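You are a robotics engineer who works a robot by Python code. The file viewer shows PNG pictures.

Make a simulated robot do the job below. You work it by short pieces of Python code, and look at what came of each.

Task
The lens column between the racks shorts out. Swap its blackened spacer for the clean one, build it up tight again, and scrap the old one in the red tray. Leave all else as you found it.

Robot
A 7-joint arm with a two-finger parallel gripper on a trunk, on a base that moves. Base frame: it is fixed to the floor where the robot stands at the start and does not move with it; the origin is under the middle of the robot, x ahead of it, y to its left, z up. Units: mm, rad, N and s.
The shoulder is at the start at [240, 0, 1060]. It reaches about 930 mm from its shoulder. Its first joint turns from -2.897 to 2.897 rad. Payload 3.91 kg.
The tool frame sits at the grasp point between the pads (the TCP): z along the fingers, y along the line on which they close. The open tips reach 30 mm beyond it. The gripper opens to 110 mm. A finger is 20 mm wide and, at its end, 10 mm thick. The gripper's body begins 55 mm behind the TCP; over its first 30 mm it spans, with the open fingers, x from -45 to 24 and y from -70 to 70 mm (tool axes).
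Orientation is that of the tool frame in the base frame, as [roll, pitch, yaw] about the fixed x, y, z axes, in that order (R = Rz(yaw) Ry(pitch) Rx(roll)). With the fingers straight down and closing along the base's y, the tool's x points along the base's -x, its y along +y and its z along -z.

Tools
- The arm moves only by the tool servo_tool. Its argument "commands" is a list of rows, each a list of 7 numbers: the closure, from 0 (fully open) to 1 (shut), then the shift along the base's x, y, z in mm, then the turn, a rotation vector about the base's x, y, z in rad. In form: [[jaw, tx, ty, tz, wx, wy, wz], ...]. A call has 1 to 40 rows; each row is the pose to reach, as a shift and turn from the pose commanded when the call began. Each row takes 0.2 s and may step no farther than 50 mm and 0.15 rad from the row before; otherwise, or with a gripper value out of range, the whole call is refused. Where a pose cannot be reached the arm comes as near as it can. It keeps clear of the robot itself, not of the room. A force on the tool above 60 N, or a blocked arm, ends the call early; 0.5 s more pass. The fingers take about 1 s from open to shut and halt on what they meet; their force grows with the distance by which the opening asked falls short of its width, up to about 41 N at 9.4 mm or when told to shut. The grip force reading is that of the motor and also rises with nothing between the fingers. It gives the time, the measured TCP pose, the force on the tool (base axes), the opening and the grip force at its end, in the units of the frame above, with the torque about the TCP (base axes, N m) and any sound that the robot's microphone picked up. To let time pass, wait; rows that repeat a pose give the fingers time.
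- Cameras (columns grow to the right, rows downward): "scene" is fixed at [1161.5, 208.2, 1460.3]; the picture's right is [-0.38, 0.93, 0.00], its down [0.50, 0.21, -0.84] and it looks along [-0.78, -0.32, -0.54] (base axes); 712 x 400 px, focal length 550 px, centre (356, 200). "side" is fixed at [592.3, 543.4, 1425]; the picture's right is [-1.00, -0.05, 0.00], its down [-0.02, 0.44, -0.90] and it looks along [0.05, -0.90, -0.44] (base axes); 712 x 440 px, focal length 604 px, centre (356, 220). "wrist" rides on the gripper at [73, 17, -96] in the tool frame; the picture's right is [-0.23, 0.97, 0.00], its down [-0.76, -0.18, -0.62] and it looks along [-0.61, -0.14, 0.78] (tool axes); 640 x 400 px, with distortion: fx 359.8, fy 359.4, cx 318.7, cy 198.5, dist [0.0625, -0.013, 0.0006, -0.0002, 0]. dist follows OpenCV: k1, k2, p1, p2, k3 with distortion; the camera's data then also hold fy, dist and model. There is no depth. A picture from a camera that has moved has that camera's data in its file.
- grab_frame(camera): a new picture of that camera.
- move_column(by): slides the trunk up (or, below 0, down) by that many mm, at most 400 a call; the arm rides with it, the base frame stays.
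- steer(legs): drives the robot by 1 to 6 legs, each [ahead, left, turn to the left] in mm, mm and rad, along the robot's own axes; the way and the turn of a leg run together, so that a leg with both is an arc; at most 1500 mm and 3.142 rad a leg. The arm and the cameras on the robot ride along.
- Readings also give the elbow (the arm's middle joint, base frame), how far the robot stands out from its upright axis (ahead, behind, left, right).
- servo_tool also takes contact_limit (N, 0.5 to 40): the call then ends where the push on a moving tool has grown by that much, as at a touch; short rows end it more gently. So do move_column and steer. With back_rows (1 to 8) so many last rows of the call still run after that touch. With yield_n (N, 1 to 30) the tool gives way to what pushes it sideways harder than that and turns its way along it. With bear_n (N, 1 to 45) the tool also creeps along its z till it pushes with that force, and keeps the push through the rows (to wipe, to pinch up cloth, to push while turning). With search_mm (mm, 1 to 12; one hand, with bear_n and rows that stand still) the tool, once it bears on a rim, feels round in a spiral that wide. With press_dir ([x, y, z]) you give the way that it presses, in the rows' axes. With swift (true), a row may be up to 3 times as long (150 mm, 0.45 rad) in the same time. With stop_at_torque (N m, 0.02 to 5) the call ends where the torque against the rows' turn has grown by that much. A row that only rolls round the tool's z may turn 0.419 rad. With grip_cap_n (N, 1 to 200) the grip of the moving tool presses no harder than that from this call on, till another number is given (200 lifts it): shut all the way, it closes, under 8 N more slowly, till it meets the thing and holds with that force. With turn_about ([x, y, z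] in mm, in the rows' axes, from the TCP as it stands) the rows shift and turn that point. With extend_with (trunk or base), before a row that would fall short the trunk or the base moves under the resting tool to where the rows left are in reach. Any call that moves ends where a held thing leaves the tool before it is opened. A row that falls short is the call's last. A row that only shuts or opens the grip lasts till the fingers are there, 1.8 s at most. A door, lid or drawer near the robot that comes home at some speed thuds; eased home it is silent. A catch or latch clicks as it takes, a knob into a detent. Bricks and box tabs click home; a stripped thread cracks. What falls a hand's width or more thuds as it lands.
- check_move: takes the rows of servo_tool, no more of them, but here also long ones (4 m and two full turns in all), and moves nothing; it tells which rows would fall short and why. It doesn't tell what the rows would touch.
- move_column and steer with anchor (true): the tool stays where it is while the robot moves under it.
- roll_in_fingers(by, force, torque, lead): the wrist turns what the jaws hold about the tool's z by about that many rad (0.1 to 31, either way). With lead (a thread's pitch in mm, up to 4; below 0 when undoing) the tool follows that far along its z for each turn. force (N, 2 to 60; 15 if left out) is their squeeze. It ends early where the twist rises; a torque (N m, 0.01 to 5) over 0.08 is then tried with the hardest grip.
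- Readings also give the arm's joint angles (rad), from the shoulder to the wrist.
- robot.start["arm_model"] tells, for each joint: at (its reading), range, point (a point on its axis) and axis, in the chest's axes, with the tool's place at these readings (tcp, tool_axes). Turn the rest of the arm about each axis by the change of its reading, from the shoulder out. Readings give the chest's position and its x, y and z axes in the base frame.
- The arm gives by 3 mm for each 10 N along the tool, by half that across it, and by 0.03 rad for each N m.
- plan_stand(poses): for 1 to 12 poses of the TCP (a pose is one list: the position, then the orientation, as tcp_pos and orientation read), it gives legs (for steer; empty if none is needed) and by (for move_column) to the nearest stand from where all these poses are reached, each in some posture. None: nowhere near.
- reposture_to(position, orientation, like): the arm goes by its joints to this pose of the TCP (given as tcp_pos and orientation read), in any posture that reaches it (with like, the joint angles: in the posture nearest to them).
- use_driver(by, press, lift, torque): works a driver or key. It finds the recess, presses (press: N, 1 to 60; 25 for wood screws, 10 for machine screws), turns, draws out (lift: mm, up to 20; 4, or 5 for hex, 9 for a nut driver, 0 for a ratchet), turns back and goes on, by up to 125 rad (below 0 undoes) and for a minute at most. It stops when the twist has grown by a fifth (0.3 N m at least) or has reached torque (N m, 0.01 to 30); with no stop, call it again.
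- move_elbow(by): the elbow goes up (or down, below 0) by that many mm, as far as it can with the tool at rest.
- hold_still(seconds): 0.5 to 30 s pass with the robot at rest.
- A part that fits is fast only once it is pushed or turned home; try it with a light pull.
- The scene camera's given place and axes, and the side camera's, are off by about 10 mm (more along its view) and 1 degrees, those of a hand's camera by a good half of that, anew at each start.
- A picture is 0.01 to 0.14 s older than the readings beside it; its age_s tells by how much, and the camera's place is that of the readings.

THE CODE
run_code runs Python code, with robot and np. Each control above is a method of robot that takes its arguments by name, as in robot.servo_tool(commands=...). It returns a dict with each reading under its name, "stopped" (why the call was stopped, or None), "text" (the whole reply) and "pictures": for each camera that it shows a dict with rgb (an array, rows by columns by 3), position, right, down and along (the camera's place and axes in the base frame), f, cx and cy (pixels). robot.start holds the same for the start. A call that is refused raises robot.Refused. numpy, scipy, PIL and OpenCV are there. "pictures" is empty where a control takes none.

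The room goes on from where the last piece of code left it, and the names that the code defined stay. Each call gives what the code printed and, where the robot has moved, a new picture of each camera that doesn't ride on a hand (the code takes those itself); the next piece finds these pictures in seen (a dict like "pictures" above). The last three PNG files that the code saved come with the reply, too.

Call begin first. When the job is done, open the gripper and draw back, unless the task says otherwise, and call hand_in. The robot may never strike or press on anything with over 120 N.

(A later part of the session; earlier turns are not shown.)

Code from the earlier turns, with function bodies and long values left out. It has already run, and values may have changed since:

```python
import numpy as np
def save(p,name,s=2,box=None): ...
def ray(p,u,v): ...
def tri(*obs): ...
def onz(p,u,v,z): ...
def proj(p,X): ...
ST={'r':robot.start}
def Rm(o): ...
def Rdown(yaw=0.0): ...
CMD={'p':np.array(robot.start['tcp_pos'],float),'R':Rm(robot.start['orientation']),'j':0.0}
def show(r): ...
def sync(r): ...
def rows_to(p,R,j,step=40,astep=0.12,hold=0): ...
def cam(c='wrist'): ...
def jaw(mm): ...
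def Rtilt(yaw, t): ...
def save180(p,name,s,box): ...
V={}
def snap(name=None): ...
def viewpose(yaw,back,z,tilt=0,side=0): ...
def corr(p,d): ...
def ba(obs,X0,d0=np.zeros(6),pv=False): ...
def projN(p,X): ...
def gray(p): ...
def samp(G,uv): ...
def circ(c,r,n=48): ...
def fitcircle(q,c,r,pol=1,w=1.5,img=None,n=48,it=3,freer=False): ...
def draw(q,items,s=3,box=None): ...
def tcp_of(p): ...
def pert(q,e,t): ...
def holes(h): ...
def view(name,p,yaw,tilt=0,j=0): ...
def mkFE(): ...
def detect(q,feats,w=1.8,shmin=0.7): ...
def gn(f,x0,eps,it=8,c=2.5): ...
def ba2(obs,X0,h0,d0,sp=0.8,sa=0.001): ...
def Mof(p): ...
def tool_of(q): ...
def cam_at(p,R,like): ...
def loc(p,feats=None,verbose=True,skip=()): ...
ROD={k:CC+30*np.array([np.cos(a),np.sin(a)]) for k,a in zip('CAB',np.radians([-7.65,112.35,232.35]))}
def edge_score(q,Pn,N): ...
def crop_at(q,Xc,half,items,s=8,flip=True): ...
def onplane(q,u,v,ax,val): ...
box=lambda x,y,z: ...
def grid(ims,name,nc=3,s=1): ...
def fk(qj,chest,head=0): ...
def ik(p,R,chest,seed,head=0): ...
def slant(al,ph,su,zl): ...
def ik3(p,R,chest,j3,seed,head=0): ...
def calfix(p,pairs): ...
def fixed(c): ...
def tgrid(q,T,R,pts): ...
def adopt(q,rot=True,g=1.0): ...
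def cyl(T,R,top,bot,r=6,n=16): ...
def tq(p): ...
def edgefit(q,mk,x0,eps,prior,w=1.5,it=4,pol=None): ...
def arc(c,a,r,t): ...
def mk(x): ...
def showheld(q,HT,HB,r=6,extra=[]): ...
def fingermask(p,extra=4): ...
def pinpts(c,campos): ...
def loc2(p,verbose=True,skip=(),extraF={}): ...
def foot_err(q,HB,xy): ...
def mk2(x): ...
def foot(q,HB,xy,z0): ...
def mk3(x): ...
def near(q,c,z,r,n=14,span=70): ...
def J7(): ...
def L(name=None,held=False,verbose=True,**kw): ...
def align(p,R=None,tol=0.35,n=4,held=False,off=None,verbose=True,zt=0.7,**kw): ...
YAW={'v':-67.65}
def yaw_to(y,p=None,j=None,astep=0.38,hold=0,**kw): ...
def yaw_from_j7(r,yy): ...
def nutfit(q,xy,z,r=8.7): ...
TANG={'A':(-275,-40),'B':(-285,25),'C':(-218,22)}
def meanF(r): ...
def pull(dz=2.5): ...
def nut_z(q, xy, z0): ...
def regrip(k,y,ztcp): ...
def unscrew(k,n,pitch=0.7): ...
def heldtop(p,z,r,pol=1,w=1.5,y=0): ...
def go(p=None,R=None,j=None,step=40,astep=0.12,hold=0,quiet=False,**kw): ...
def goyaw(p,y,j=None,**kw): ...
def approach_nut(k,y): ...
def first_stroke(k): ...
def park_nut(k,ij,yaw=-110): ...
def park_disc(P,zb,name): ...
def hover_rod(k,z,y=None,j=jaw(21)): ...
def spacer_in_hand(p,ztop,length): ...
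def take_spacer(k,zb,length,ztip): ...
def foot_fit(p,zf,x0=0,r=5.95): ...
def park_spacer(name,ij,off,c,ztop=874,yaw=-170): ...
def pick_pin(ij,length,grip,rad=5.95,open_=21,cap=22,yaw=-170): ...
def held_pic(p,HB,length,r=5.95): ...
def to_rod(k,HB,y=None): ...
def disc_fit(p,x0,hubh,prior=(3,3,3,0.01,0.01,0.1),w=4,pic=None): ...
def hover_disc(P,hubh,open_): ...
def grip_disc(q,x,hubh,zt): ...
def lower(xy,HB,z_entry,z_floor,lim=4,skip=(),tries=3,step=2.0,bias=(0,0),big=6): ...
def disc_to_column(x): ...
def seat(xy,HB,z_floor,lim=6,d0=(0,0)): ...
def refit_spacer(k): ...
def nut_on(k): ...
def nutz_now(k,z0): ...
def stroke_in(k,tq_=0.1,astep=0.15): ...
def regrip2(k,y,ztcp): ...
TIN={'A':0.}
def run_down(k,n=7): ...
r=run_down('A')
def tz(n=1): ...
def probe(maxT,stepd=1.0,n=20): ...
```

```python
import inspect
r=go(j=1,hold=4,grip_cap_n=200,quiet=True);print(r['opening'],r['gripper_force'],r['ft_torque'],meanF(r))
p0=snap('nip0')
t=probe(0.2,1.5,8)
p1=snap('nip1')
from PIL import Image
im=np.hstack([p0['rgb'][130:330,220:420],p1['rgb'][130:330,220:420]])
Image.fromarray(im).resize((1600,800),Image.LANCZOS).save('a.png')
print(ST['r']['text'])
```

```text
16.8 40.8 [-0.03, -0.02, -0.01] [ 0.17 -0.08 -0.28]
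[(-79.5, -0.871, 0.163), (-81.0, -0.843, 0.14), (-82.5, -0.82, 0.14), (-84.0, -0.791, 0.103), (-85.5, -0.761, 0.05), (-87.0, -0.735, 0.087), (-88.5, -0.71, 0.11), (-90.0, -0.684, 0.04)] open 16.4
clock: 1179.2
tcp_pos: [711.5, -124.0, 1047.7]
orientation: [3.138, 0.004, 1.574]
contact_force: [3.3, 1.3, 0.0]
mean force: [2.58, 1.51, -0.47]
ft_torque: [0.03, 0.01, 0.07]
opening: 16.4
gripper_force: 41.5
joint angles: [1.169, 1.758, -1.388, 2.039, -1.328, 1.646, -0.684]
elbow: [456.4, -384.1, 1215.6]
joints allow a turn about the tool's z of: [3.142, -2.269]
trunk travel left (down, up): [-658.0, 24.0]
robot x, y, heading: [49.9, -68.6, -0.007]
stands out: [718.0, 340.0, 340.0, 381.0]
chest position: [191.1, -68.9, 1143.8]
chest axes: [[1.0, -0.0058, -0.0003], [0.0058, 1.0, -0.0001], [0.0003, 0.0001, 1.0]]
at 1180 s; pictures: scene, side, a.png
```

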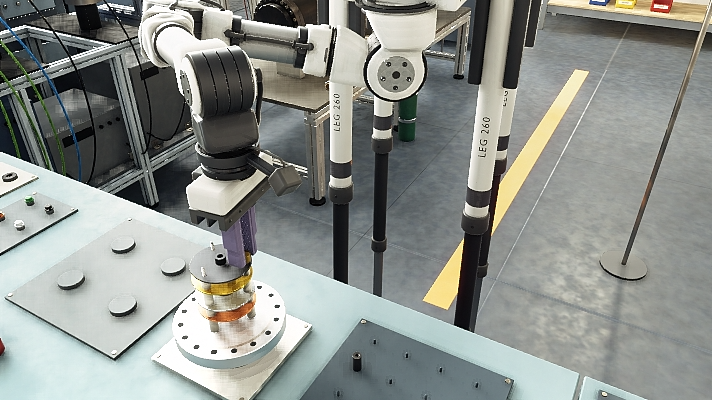

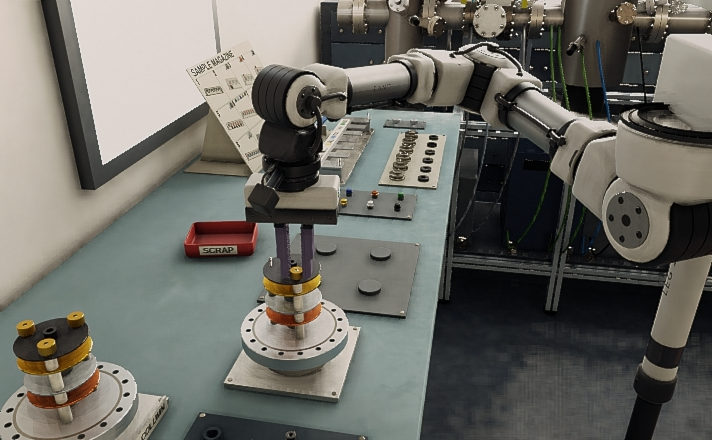

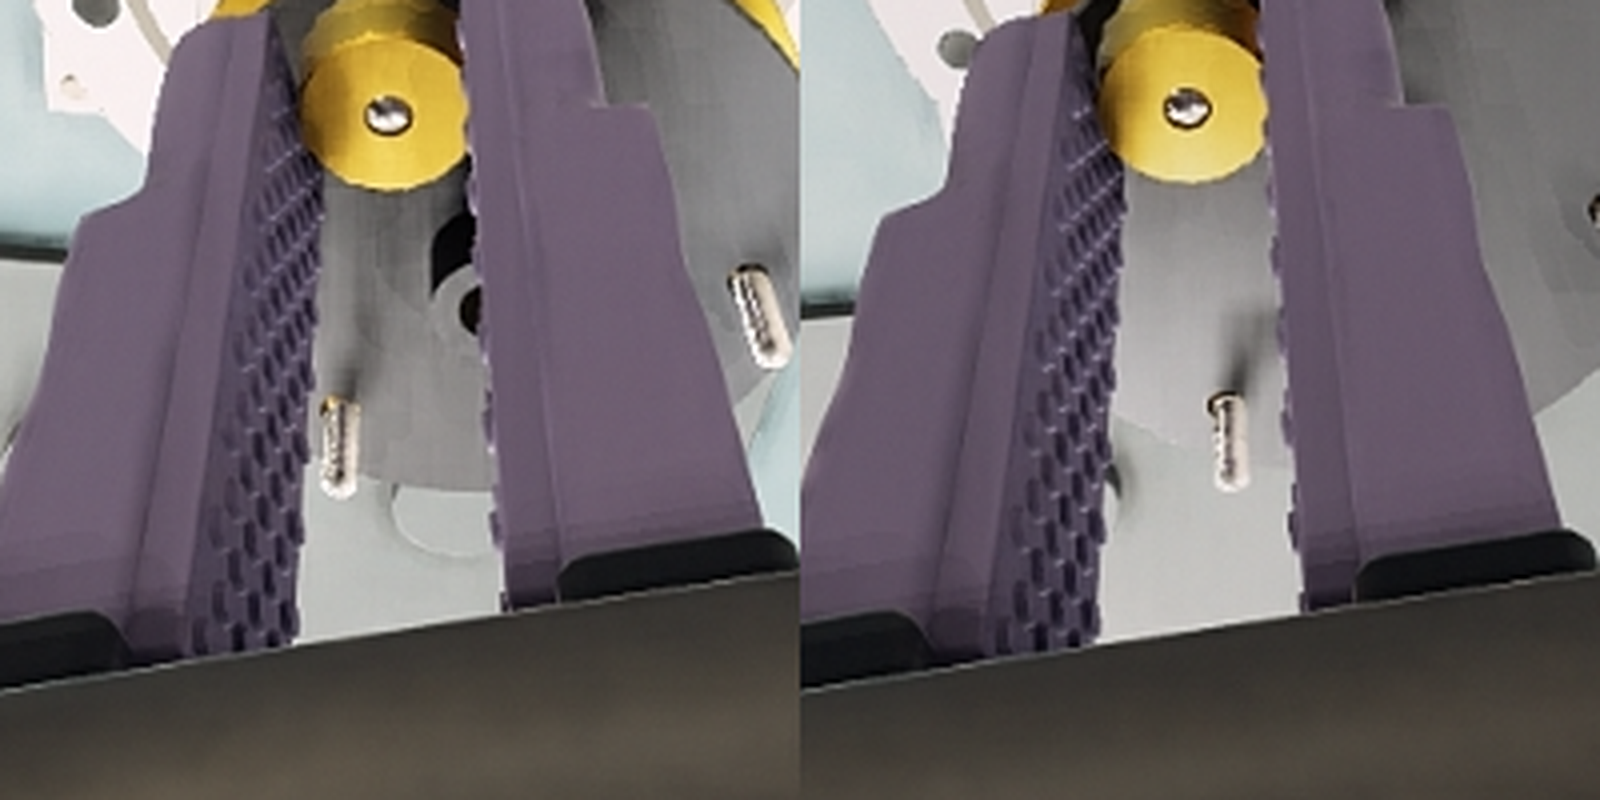

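```python
import cv2
def cr(p): 
    a=p['rgb'][120:190,285:350].astype(np.uint8)
    return cv2.resize(a,None,fx=13,fy=13,interpolation=cv2.INTER_CUBIC)
Image.fromarray(np.hstack([cr(p0),cr(p1)])).save('a.png')
```

```text
at 1180 s; pictures: a.png
```

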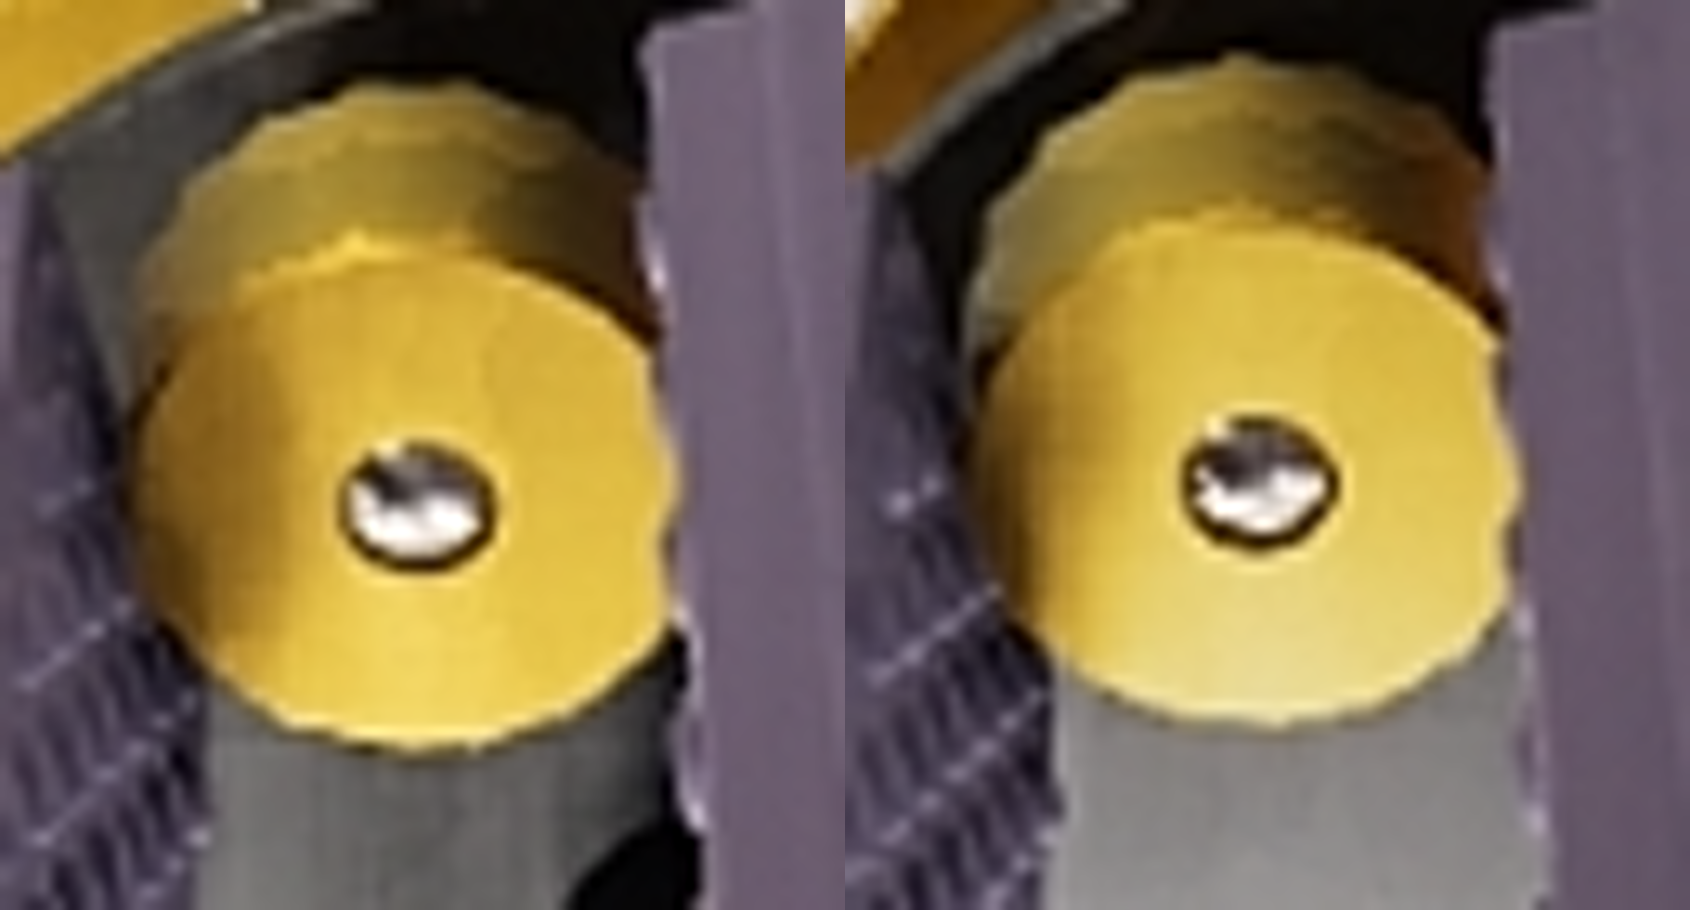

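```python
def knurl(p,xy,ztop,show_=False):
    p['held']=True;q=loc2(p,False)
    c,rr,rms,sh=fitcircle(q,[*xy,ztop],2.3,1,1.2)
    out=[]
    yw=np.arctan2(q['R'].as_matrix()[1,0],q['R'].as_matrix()[0,0])  # tool x direction in world
    I=q['rgb'].astype(float);Y=(I[...,0]+I[...,1])/2-I[...,2]
    for (z,a0,a1) in((ztop,yw+np.pi-1.0,yw+np.pi+1.0),(ztop-10,yw-1.0,yw+1.0)):
        a=np.linspace(a0,a1,160);U=np.stack([np.cos(a),np.sin(a),0*a],1);t=np.linspace(7.3,10.6,67)
        Pn=np.r_[c[:2],z]+t[None,:,None]*U[:,None,:];S=samp(Y,projN(q,Pn.reshape(-1,3))).reshape(len(a),-1)
        lo=S[:,-6:].mean(1,keepdims=True);hi=S[:,:6].mean(1,keepdims=True)
        e=t[0]+((S-lo)/(hi-lo+1e-6)).clip(0,1).sum(1)*(t[1]-t[0])
        e0=e-np.polyval(np.polyfit(a-a.mean(),e,4),a-a.mean())
        out.append((a,e,e0))
    return out
import matplotlib
```

```text
Traceback (most recent call last):
  File "code106", line 15, in <module>
    import matplotlib
ModuleNotFoundError: No module named 'matplotlib'
at 1180 s; pictures: none, as the robot has not moved
```

```python
K=[knurl(p,ROD['A'],1025.1) for p in(p0,p1)]
for k in K:
    for a,e,e0 in k:
        sp=[(N,np.sum(e0*np.exp(-1j*N*a))/len(a)*2) for N in(12,14,16,18,20,22,24,28,32)]
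        print('r %.2f'%e.mean(),' '.join('%d:%.2f@%.1f'%(N,abs(s),np.degrees(-np.angle(s))/N) for N,s in sp))
    print()
```

```text
r 8.49 12:0.03@-4.0 14:0.02@-9.4 16:0.02@-10.9 18:0.02@5.4 20:0.01@3.6 22:0.01@-1.5 24:0.01@0.0 28:0.01@-3.4 32:0.00@4.7
r 8.44 12:0.02@-8.4 14:0.02@-3.2 16:0.08@10.1 18:0.08@1.1 20:0.02@-6.4 22:0.02@-4.3 24:0.00@-4.3 28:0.00@-6.1 32:0.01@1.2

r 8.54 12:0.03@11.7 14:0.04@2.3 16:0.04@-7.5 18:0.03@1.2 20:0.03@8.0 22:0.01@-3.9 24:0.01@1.3 28:0.01@0.6 32:0.00@-3.6
r 8.43 12:0.02@2.0 14:0.03@0.7 16:0.09@-10.1 18:0.09@1.3 20:0.02@-6.5 22:0.02@7.2 24:0.01@-6.0 28:0.01@-1.6 32:0.01@1.8
at 1180 s; pictures: none, as the robot has not moved
```

```python
go(j=jaw(22),hold=4,grip_cap_n=30);go([*CMD['p'][:2],1061],step=4,quiet=True);go([*CMD['p'][:2],1088],j=jaw(27),quiet=True)
res=nut_on('B');print(res and res[:2])
```

```text
t 1181.8 p [711.6, -124.0, 1047.7] o [3.139, 0.003, 1.573] F [-0.4, -0.2, 0.7] T [-0.02, -0.03, 0.02] open 22.5 gf 0.2 stop None
loc [812.17 111.89 915.73] dcmd [-1.15 -0.88 -0.27] drot [-2.9 -2.1  3.2] n 2 5 sg [0.12 0.12 0.14] rms 0.42
  part at [-0.63 -0.29] 2.31 1.0
aligned err [ 0.32  0.07 -0.57] tilt [ 6.2  1.  -4.4] iters 2 n 4 sg [0.24 0.11 0.27]
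loc [813.06 112.61 901.7 ] dcmd [0.73 0.38 0.58] drot [ 6.3  0.9 -4.3] n 0 4 sg [0.24 0.11 0.27] rms 0.41
  foot in tool [-0.48  0.01 35.69] open 16.8 23.5
  open 16.8 23.7
  bore [-0.27 -0.03 21.69] 2.3 1.0 open 16.8
loc [ 703.54 -175.16 1070.74] dcmd [-0.11  1.    0.75] drot [-4.  -4.9 -1.7] n 10 0 sg [0.14 0.14 0.15] rms 0.43
loc [ 704.19 -176.33 1066.69] dcmd [ 0.54 -0.16 -0.31] drot [ 1.6  5.7 -2. ] n 10 0 sg [0.14 0.14 0.15] rms 0.54
aligned err [-0.28 -0.44  0.72] tilt [ 1.1  6.3 -1.8] iters 4 n 10 sg [0.14 0.15 0.15]
  foot [  -0.1    -0.46 1025.  ] [ 0.25 -0.25 -0.45]
  foot [  -0.18   -0.44 1023.9 ] [ 0.49  0.28 -0.44]
  foot [  -0.44    0.34 1021.64] [ 0.13 -0.01 -0.11]
  foot [  -0.01   -0.52 1019.05] [-0.01  0.41 -0.2 ]
  foot [  -0.31    0.34 1016.13] [ 0.09 -0.02 -0.21]
  foot [  -0.07    0.01 1014.06] [-0.13 -0.22  2.49]
True
(array([-0.26547505,  0.        , 35.69426694]), True)
at 1215 s; pictures: scene, side, a.png
```

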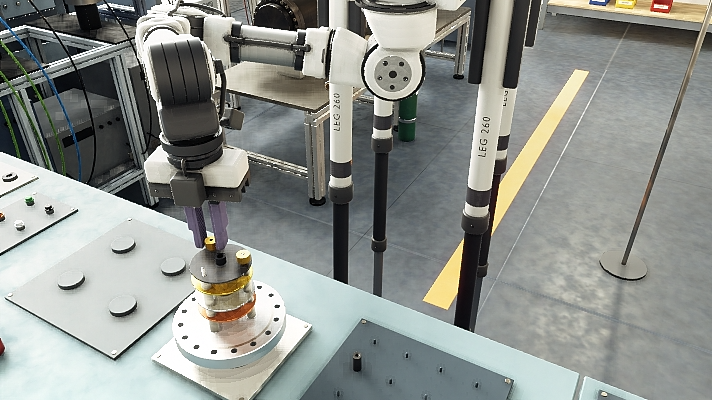

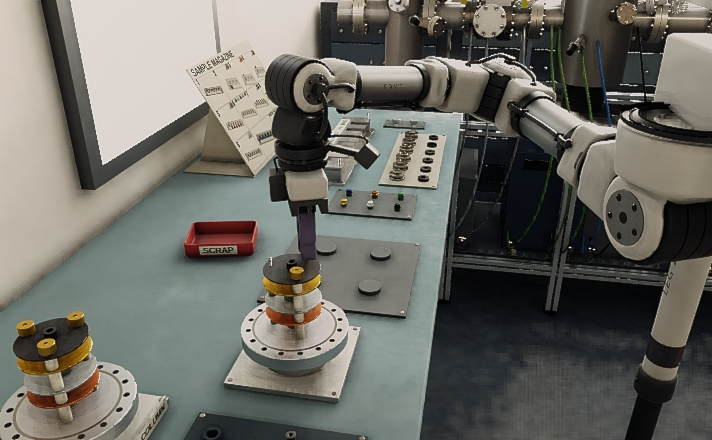

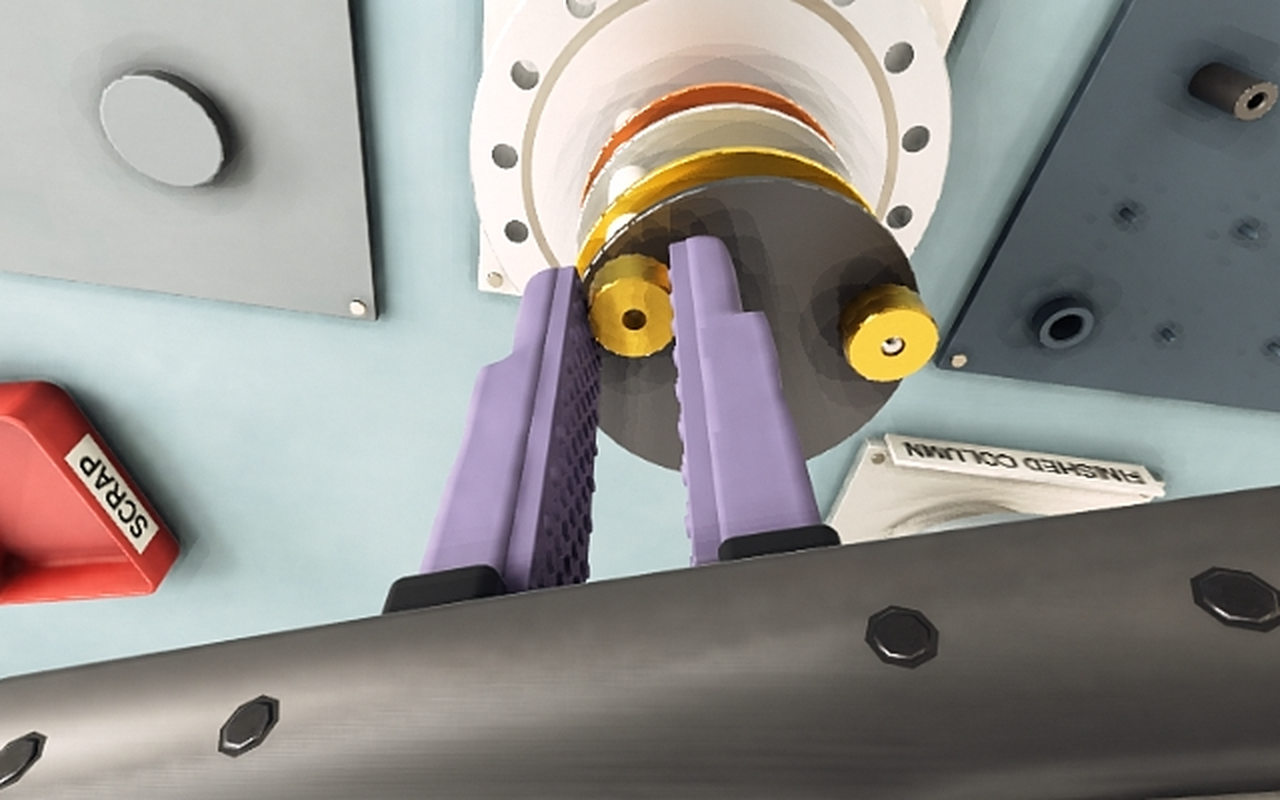

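```python
k='B';TIN[k]=0.;r=stroke_in(k)
if not r['stopped']: r=run_down(k)
print(TIN,YAW);q=L('nb',held=True);print(nut_z(q,ROD[k],1025.2));save(q,'a.png',2)
```

```text
B in 0.84 turns yaw -288 F [-3.03 -1.55  1.99] T [0.01, 0.03, 0.01] None
  free nut top 1027.46 (1.00) tool [   0.3     0.48 1061.08]
B in 1.68 turns yaw -288 F [-4.33 -0.49 -0.29] T [-0.04, 0.02, 0.01] None
  free nut top 1026.67 (1.00) tool [   0.09   -0.48 1061.06]
B in 2.52 turns yaw -288 F [-1.49  2.35  0.01] T [0.01, 0.01, 0.04] None
  free nut top 1026.25 (1.00) tool [  -0.02    0.3  1060.58]
B in 3.37 turns yaw -288 F [-1.38  2.12  2.37] T [0.1, 0.0, 0.01] None
  free nut top 1025.85 (1.00) tool [   0.74   -0.16 1061.12]
B in 4.21 turns yaw -288 F [-0.91  1.4   0.31] T [0.06, 0.01, 0.04] None
  free nut top 1025.24 (0.98) tool [  -0.14   -0.31 1061.37]
STOP stopped in row 11: the torque grew by the amount asked; the commanded pose is now the measured one [0.7, -0.1, -0.2] [-0.01, 0.01, -0.05]
B in 4.43 turns yaw -65 F [ 0.7 -0.1 -0.2] T [-0.01, 0.01, -0.05] stopped in row 11: the torque grew by the amount asked; the commanded pose is now the measured one
{'A': np.float64(1532.6393706298893), 'B': np.float64(1595.0646643065209)} {'v': np.float64(-65.06466430652078)}
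loc [ 703.68 -176.13 1047.27] dcmd [-1.02  0.77  1.37] drot [0.1 0.2 0.3] n 4 0 sg [0.15 0.21 0.51] rms 0.56
(np.float64(1025.117165675661), np.float64(0.8541666666666666))
at 1307 s; pictures: scene, side, a.png
```

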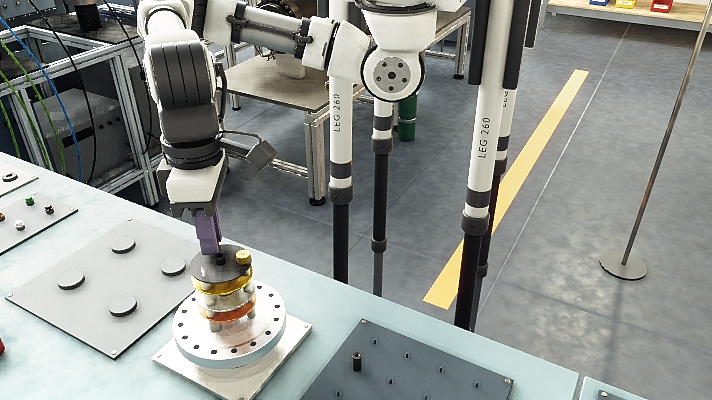

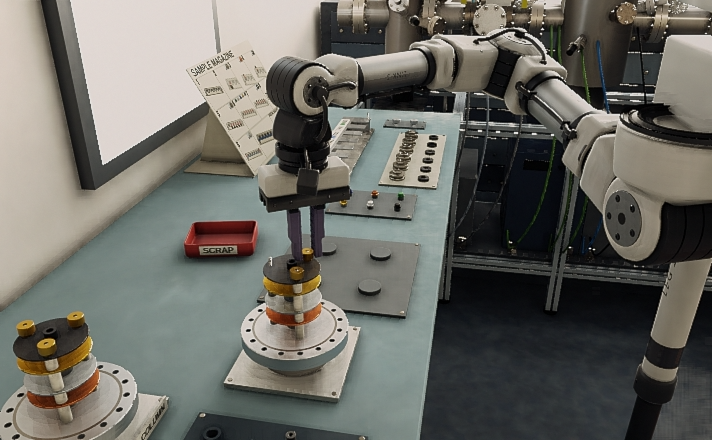

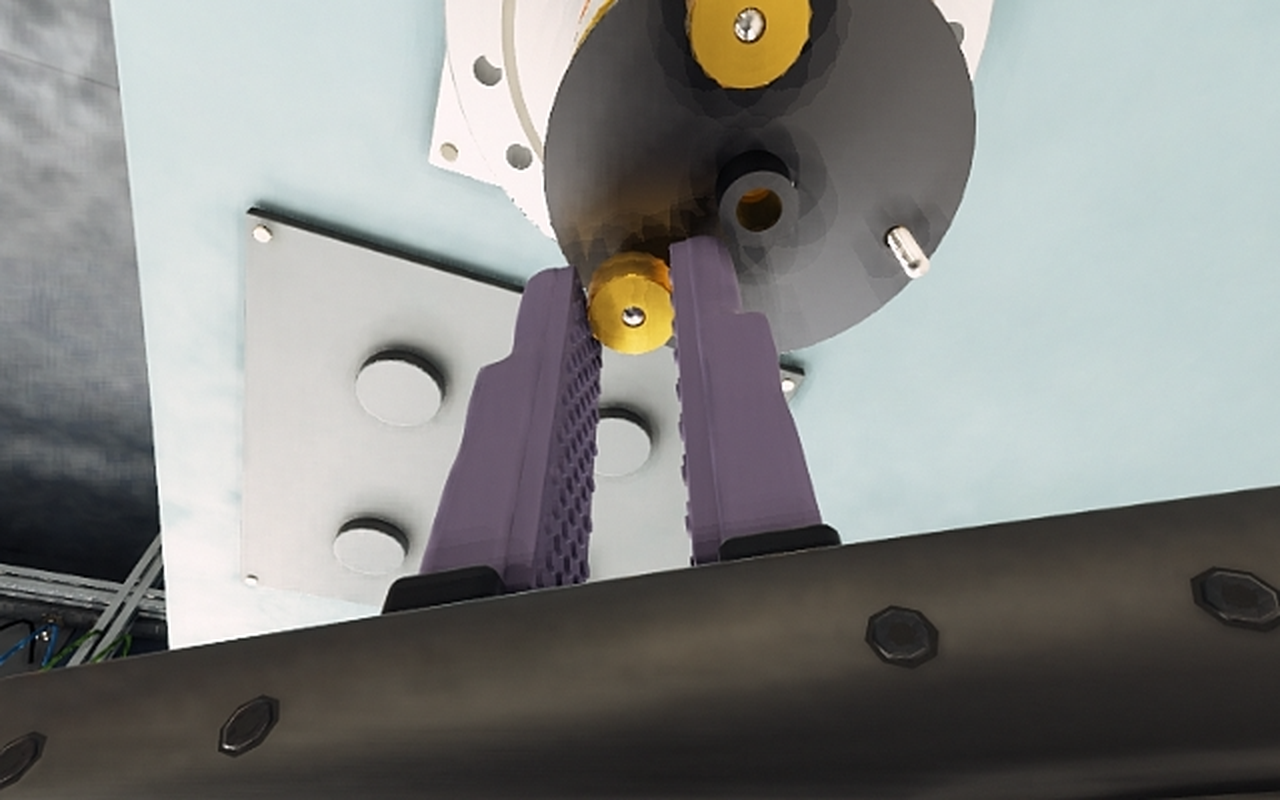

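```python
def kphase(p,k):
    a,e,e0=knurl(p,ROD[k],1025.1)[1];s=np.sum(e0*np.exp(-18j*a))/len(a)*2
    return round(float(np.degrees(-np.angle(s))/18),1),round(float(abs(s)),2)
def nip(k,n=4,d=6):
    print('yaw %.0f'%YAW['v'],kphase(snap(),k))
    for i in range(n):
        r=yaw_to(YAW['v']-d,astep=0.035,hold=1,stop_at_torque=0.22)
        print('yaw %.0f'%YAW['v'],'Tz',r['ft_torque'][2],'open',r['opening'],'F',meanF(r),kphase(snap(),k),[l for l in r['text'].split('\n') if any(w in l for w in('sound','heard','click','crack'))])
        if r['stopped']: break
r=regrip2('B',-112,1047.3);nip('B',5)
```

```text
free nut top 1024.99 (0.90) tool [  -0.24    0.23 1062.24]
yaw -112 (3.9, 0.11)
yaw -118 Tz 0.06 open 16.7 F [-0.3 -0.4  0.3] (3.8, 0.09) []
yaw -124 Tz 0.1 open 16.7 F [-0.5 -0.1  2.8] (2.1, 0.09) []
yaw -130 Tz 0.15 open 16.7 F [ 0.5 -0.9  0.6] (1.9, 0.09) []
yaw -136 Tz 0.13 open 16.8 F [ 0.2  0.3 -0.1] (1.6, 0.1) []
yaw -142 Tz 0.11 open 16.8 F [0.  0.7 0. ] (2.0, 0.07) []
at 1320 s; pictures: scene, side
```

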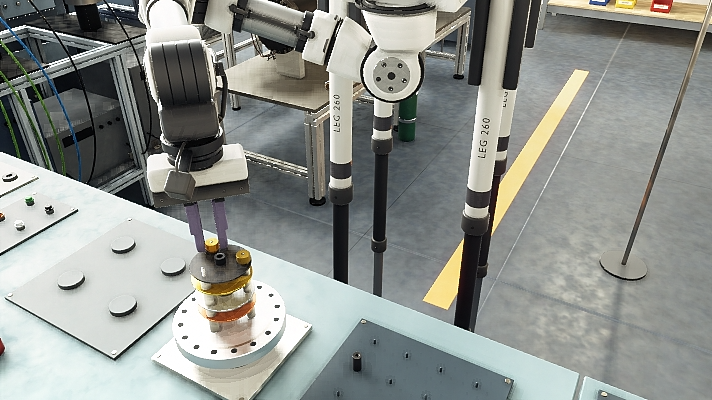

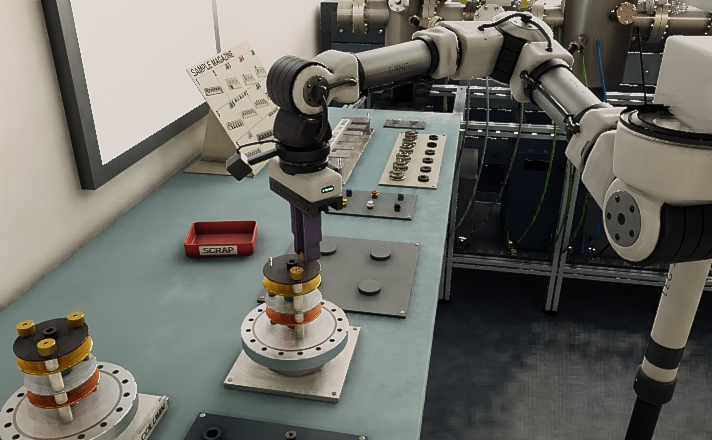

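```python
go(j=jaw(22),hold=4,grip_cap_n=30);go([*CMD['p'][:2],1061],step=4,quiet=True);go([*CMD['p'][:2],1088],j=jaw(27),quiet=True)
res=nut_on('C');print(res and res[:2])
```

```text
t 1321.4 p [704.4, -175.8, 1047.7] o [-3.141, 0.0, 0.668] F [0.0, -0.5, 0.2] T [0.0, -0.03, -0.03] open 21.7 gf 0.1 stop None
loc [820.52 162.77 916.28] dcmd [0.49 0.44 0.28] drot [ 1.9 -1.9 -2.3] n 2 3 sg [0.1  0.1  0.23] rms 0.56
  part at [0.1  0.53] 2.28 1.0
aligned err [ 0.21 -0.23  0.46] tilt [ 1.  -1.3  6.3] iters 3 n 3 sg [0.11 0.1  0.32]
loc [820.35 162.65 902.64] dcmd [-0.32 -0.59 -0.55] drot [ 1.  -1.3  6.3] n 1 2 sg [0.11 0.1  0.32] rms 0.33
  foot in tool [-0.08 -0.32 36.64] open 17.1 27.2
  open 17.1 27.0
  bore [-0.81 -0.12 22.64] 2.32 1.0 open 17.1
STOP: stopped in row 4: the held thing left the tool; the commanded pose is  F [0.8, 0.3, -0.8] None open 0.1
NOTE ['heard: thud, thud']
loc [ 751.66 -156.83 1070.72] dcmd [-0.04 -0.43 -0.22] drot [-3.   2.8  3.9] n 5 0 sg [0.17 0.2  0.28] rms 0.41
loc [ 750.97 -156.07 1067.9 ] dcmd [-0.74  0.33 -0.04] drot [-2.5  1.3  4.5] n 5 0 sg [0.17 0.19 0.28] rms 0.39
aligned err [0.22 0.39 0.4 ] tilt [-1.8  2.9  4.2] iters 3 n 5 sg [0.17 0.19 0.28]
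  foot [  -0.17    0.37 1026.  ] [ 0.18 -0.33  0.12]
  foot [   0.4    -0.52 1024.01] [-0.05 -0.1  -0.08]
  foot [  -0.61   -1.16 1020.77] [-0.16  0.49  0.26]
  foot [  -0.15    0.92 1018.75] [-0.36 -0.34 -0.17]
STOP: stopped in row 3: the force on the tool changed by as much as was aske F [-0.7, -0.3, 0.4] None open 0.1
  foot [  -0.15    0.75 1018.67] [-0.7 -0.3  0.4]
False
(array([-0.80933634,  0.        , 36.63680807]), False)
at 1354 s; pictures: scene, side, a.png
```

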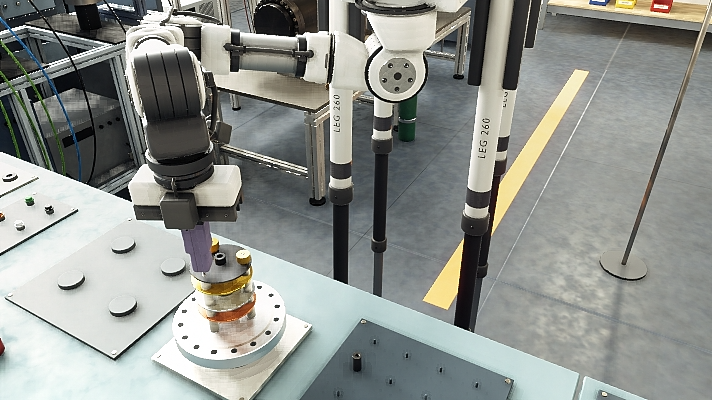

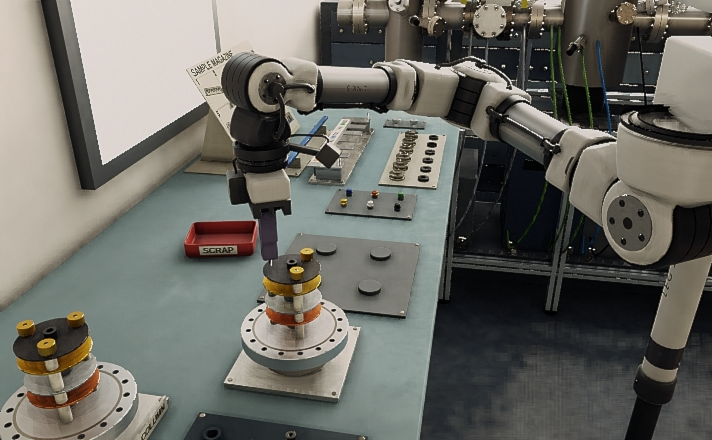

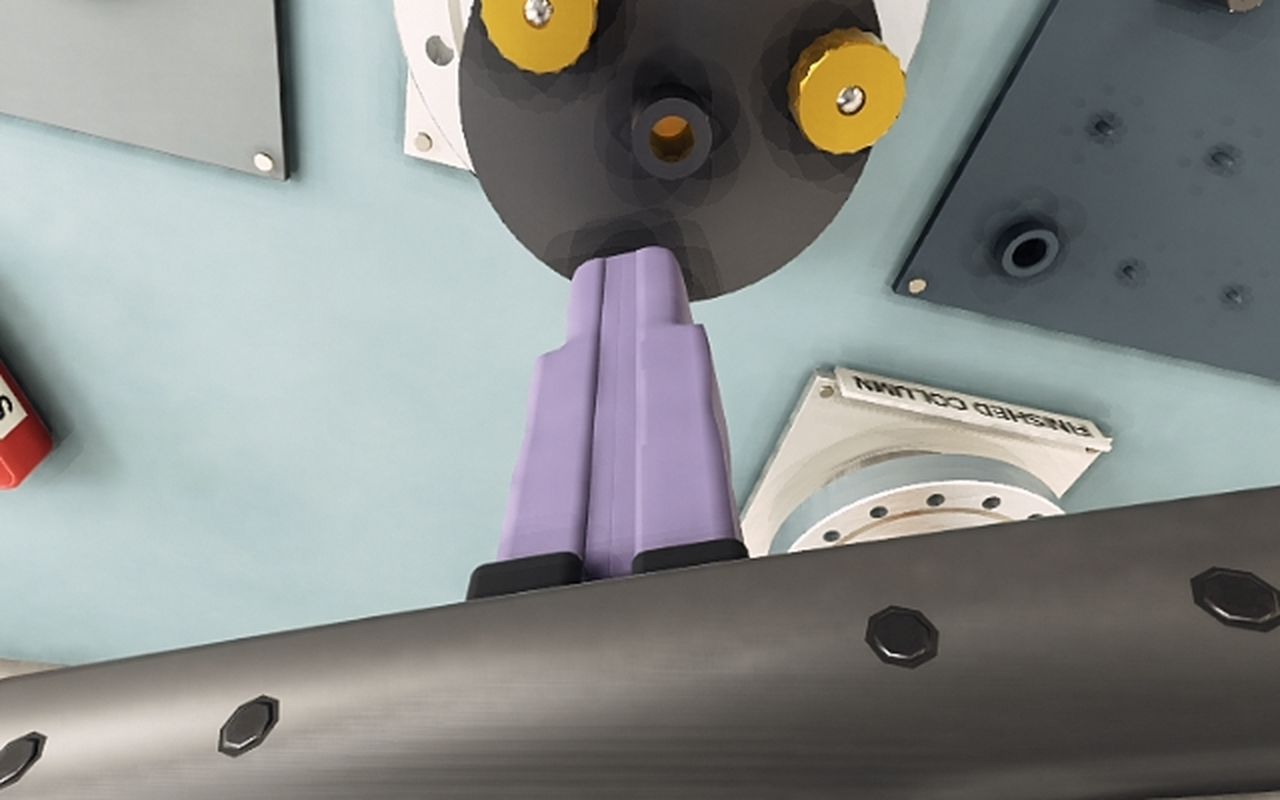

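```python
go([*CMD['p'][:2],1095],step=15,quiet=True)
goyaw([780,60,1120],-135,jaw(70),hold=2);p=snap('f0');save(p,'a.png',2)
save(V['s1'],'b.png',2)
```

```text
t 1359.0 p [780.5, 60.4, 1120.8] o [3.138, 0.005, 0.784] F [-0.4, -0.5, 0.3] T [-0.02, 0.01, -0.02] open 69.7 gf 0.1 stop None
at 1359 s; pictures: scene, side, a.png, b.png
```

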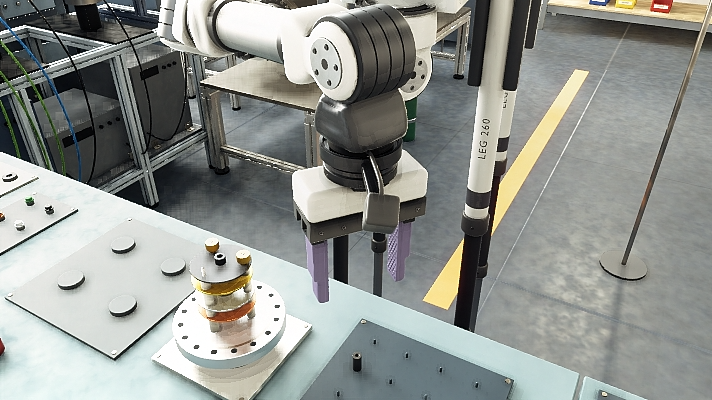

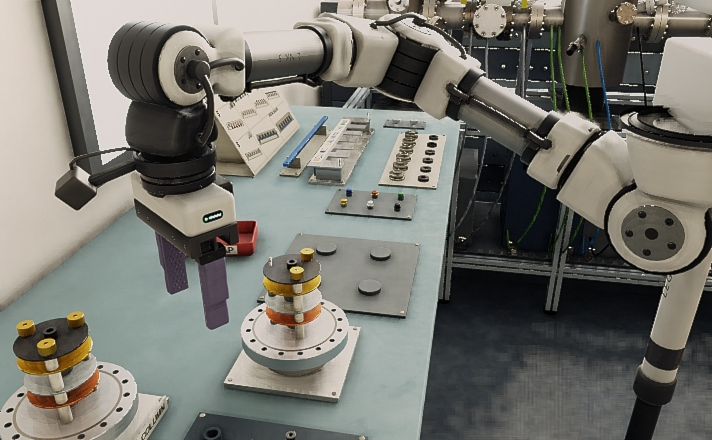

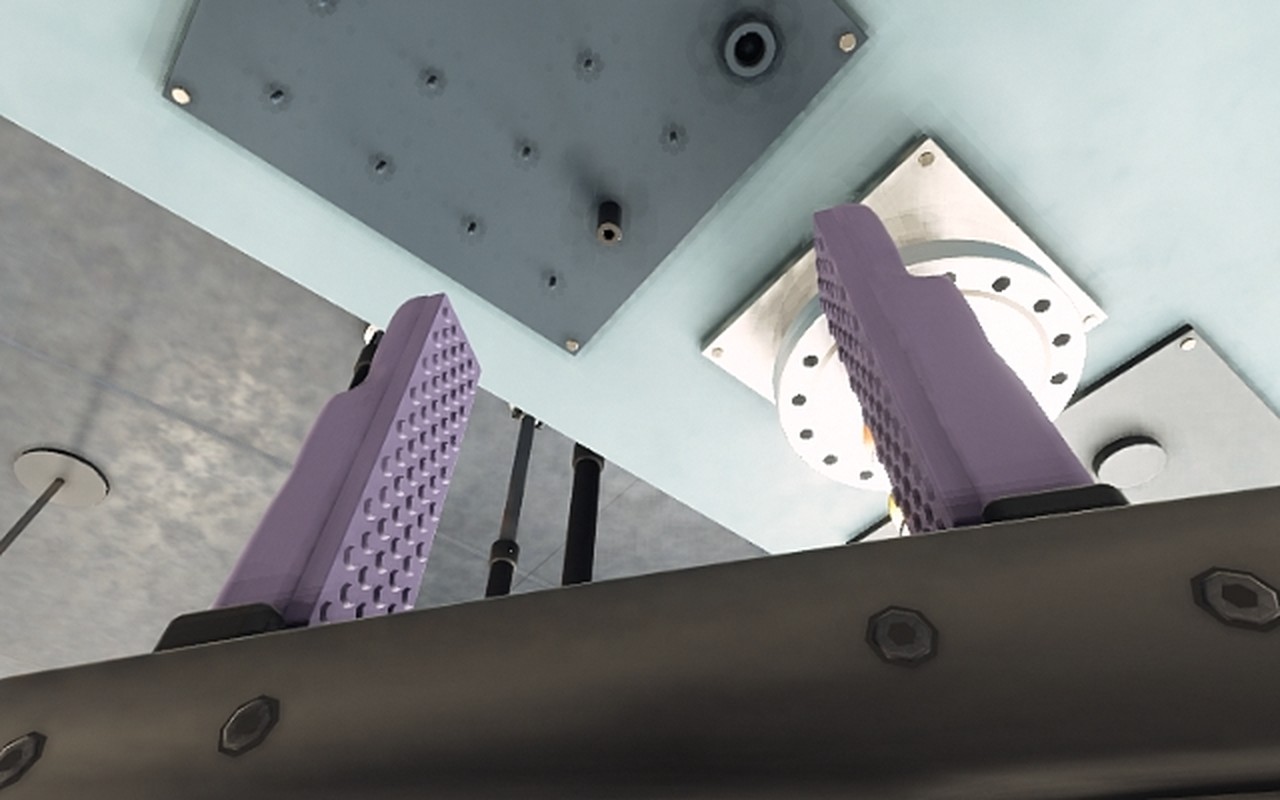

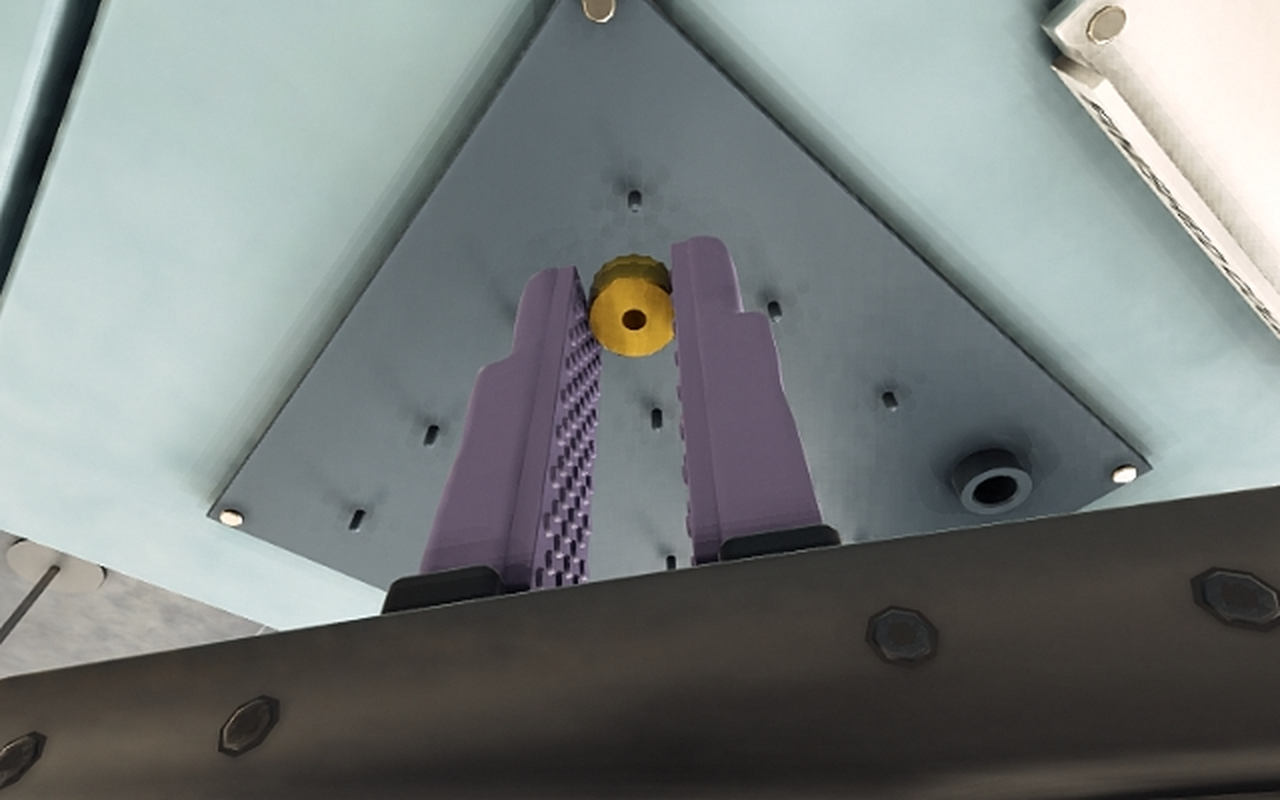

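```python
goyaw([760,100,1200],-90,jaw(105),hold=2,quiet=True);p=snap('f1');save(p,'a.png',2)
goyaw([760,120,1200],0,jaw(105),hold=2,quiet=True);p=snap('f2');save(p,'b.png',2)
goyaw([800,120,1200],-180,jaw(105),hold=2);p=snap('f3');save(p,'c.png',2)
```

```text
t 1369.2 p [800.4, 121.8, 1201.5] o [3.138, -0.001, 0.003] F [-0.2, -0.4, 0.9] T [0.01, 0.0, -0.01] open 104.7 gf 0.1 stop None
at 1369 s; pictures: scene, side, a.png, b.png, c.png
```

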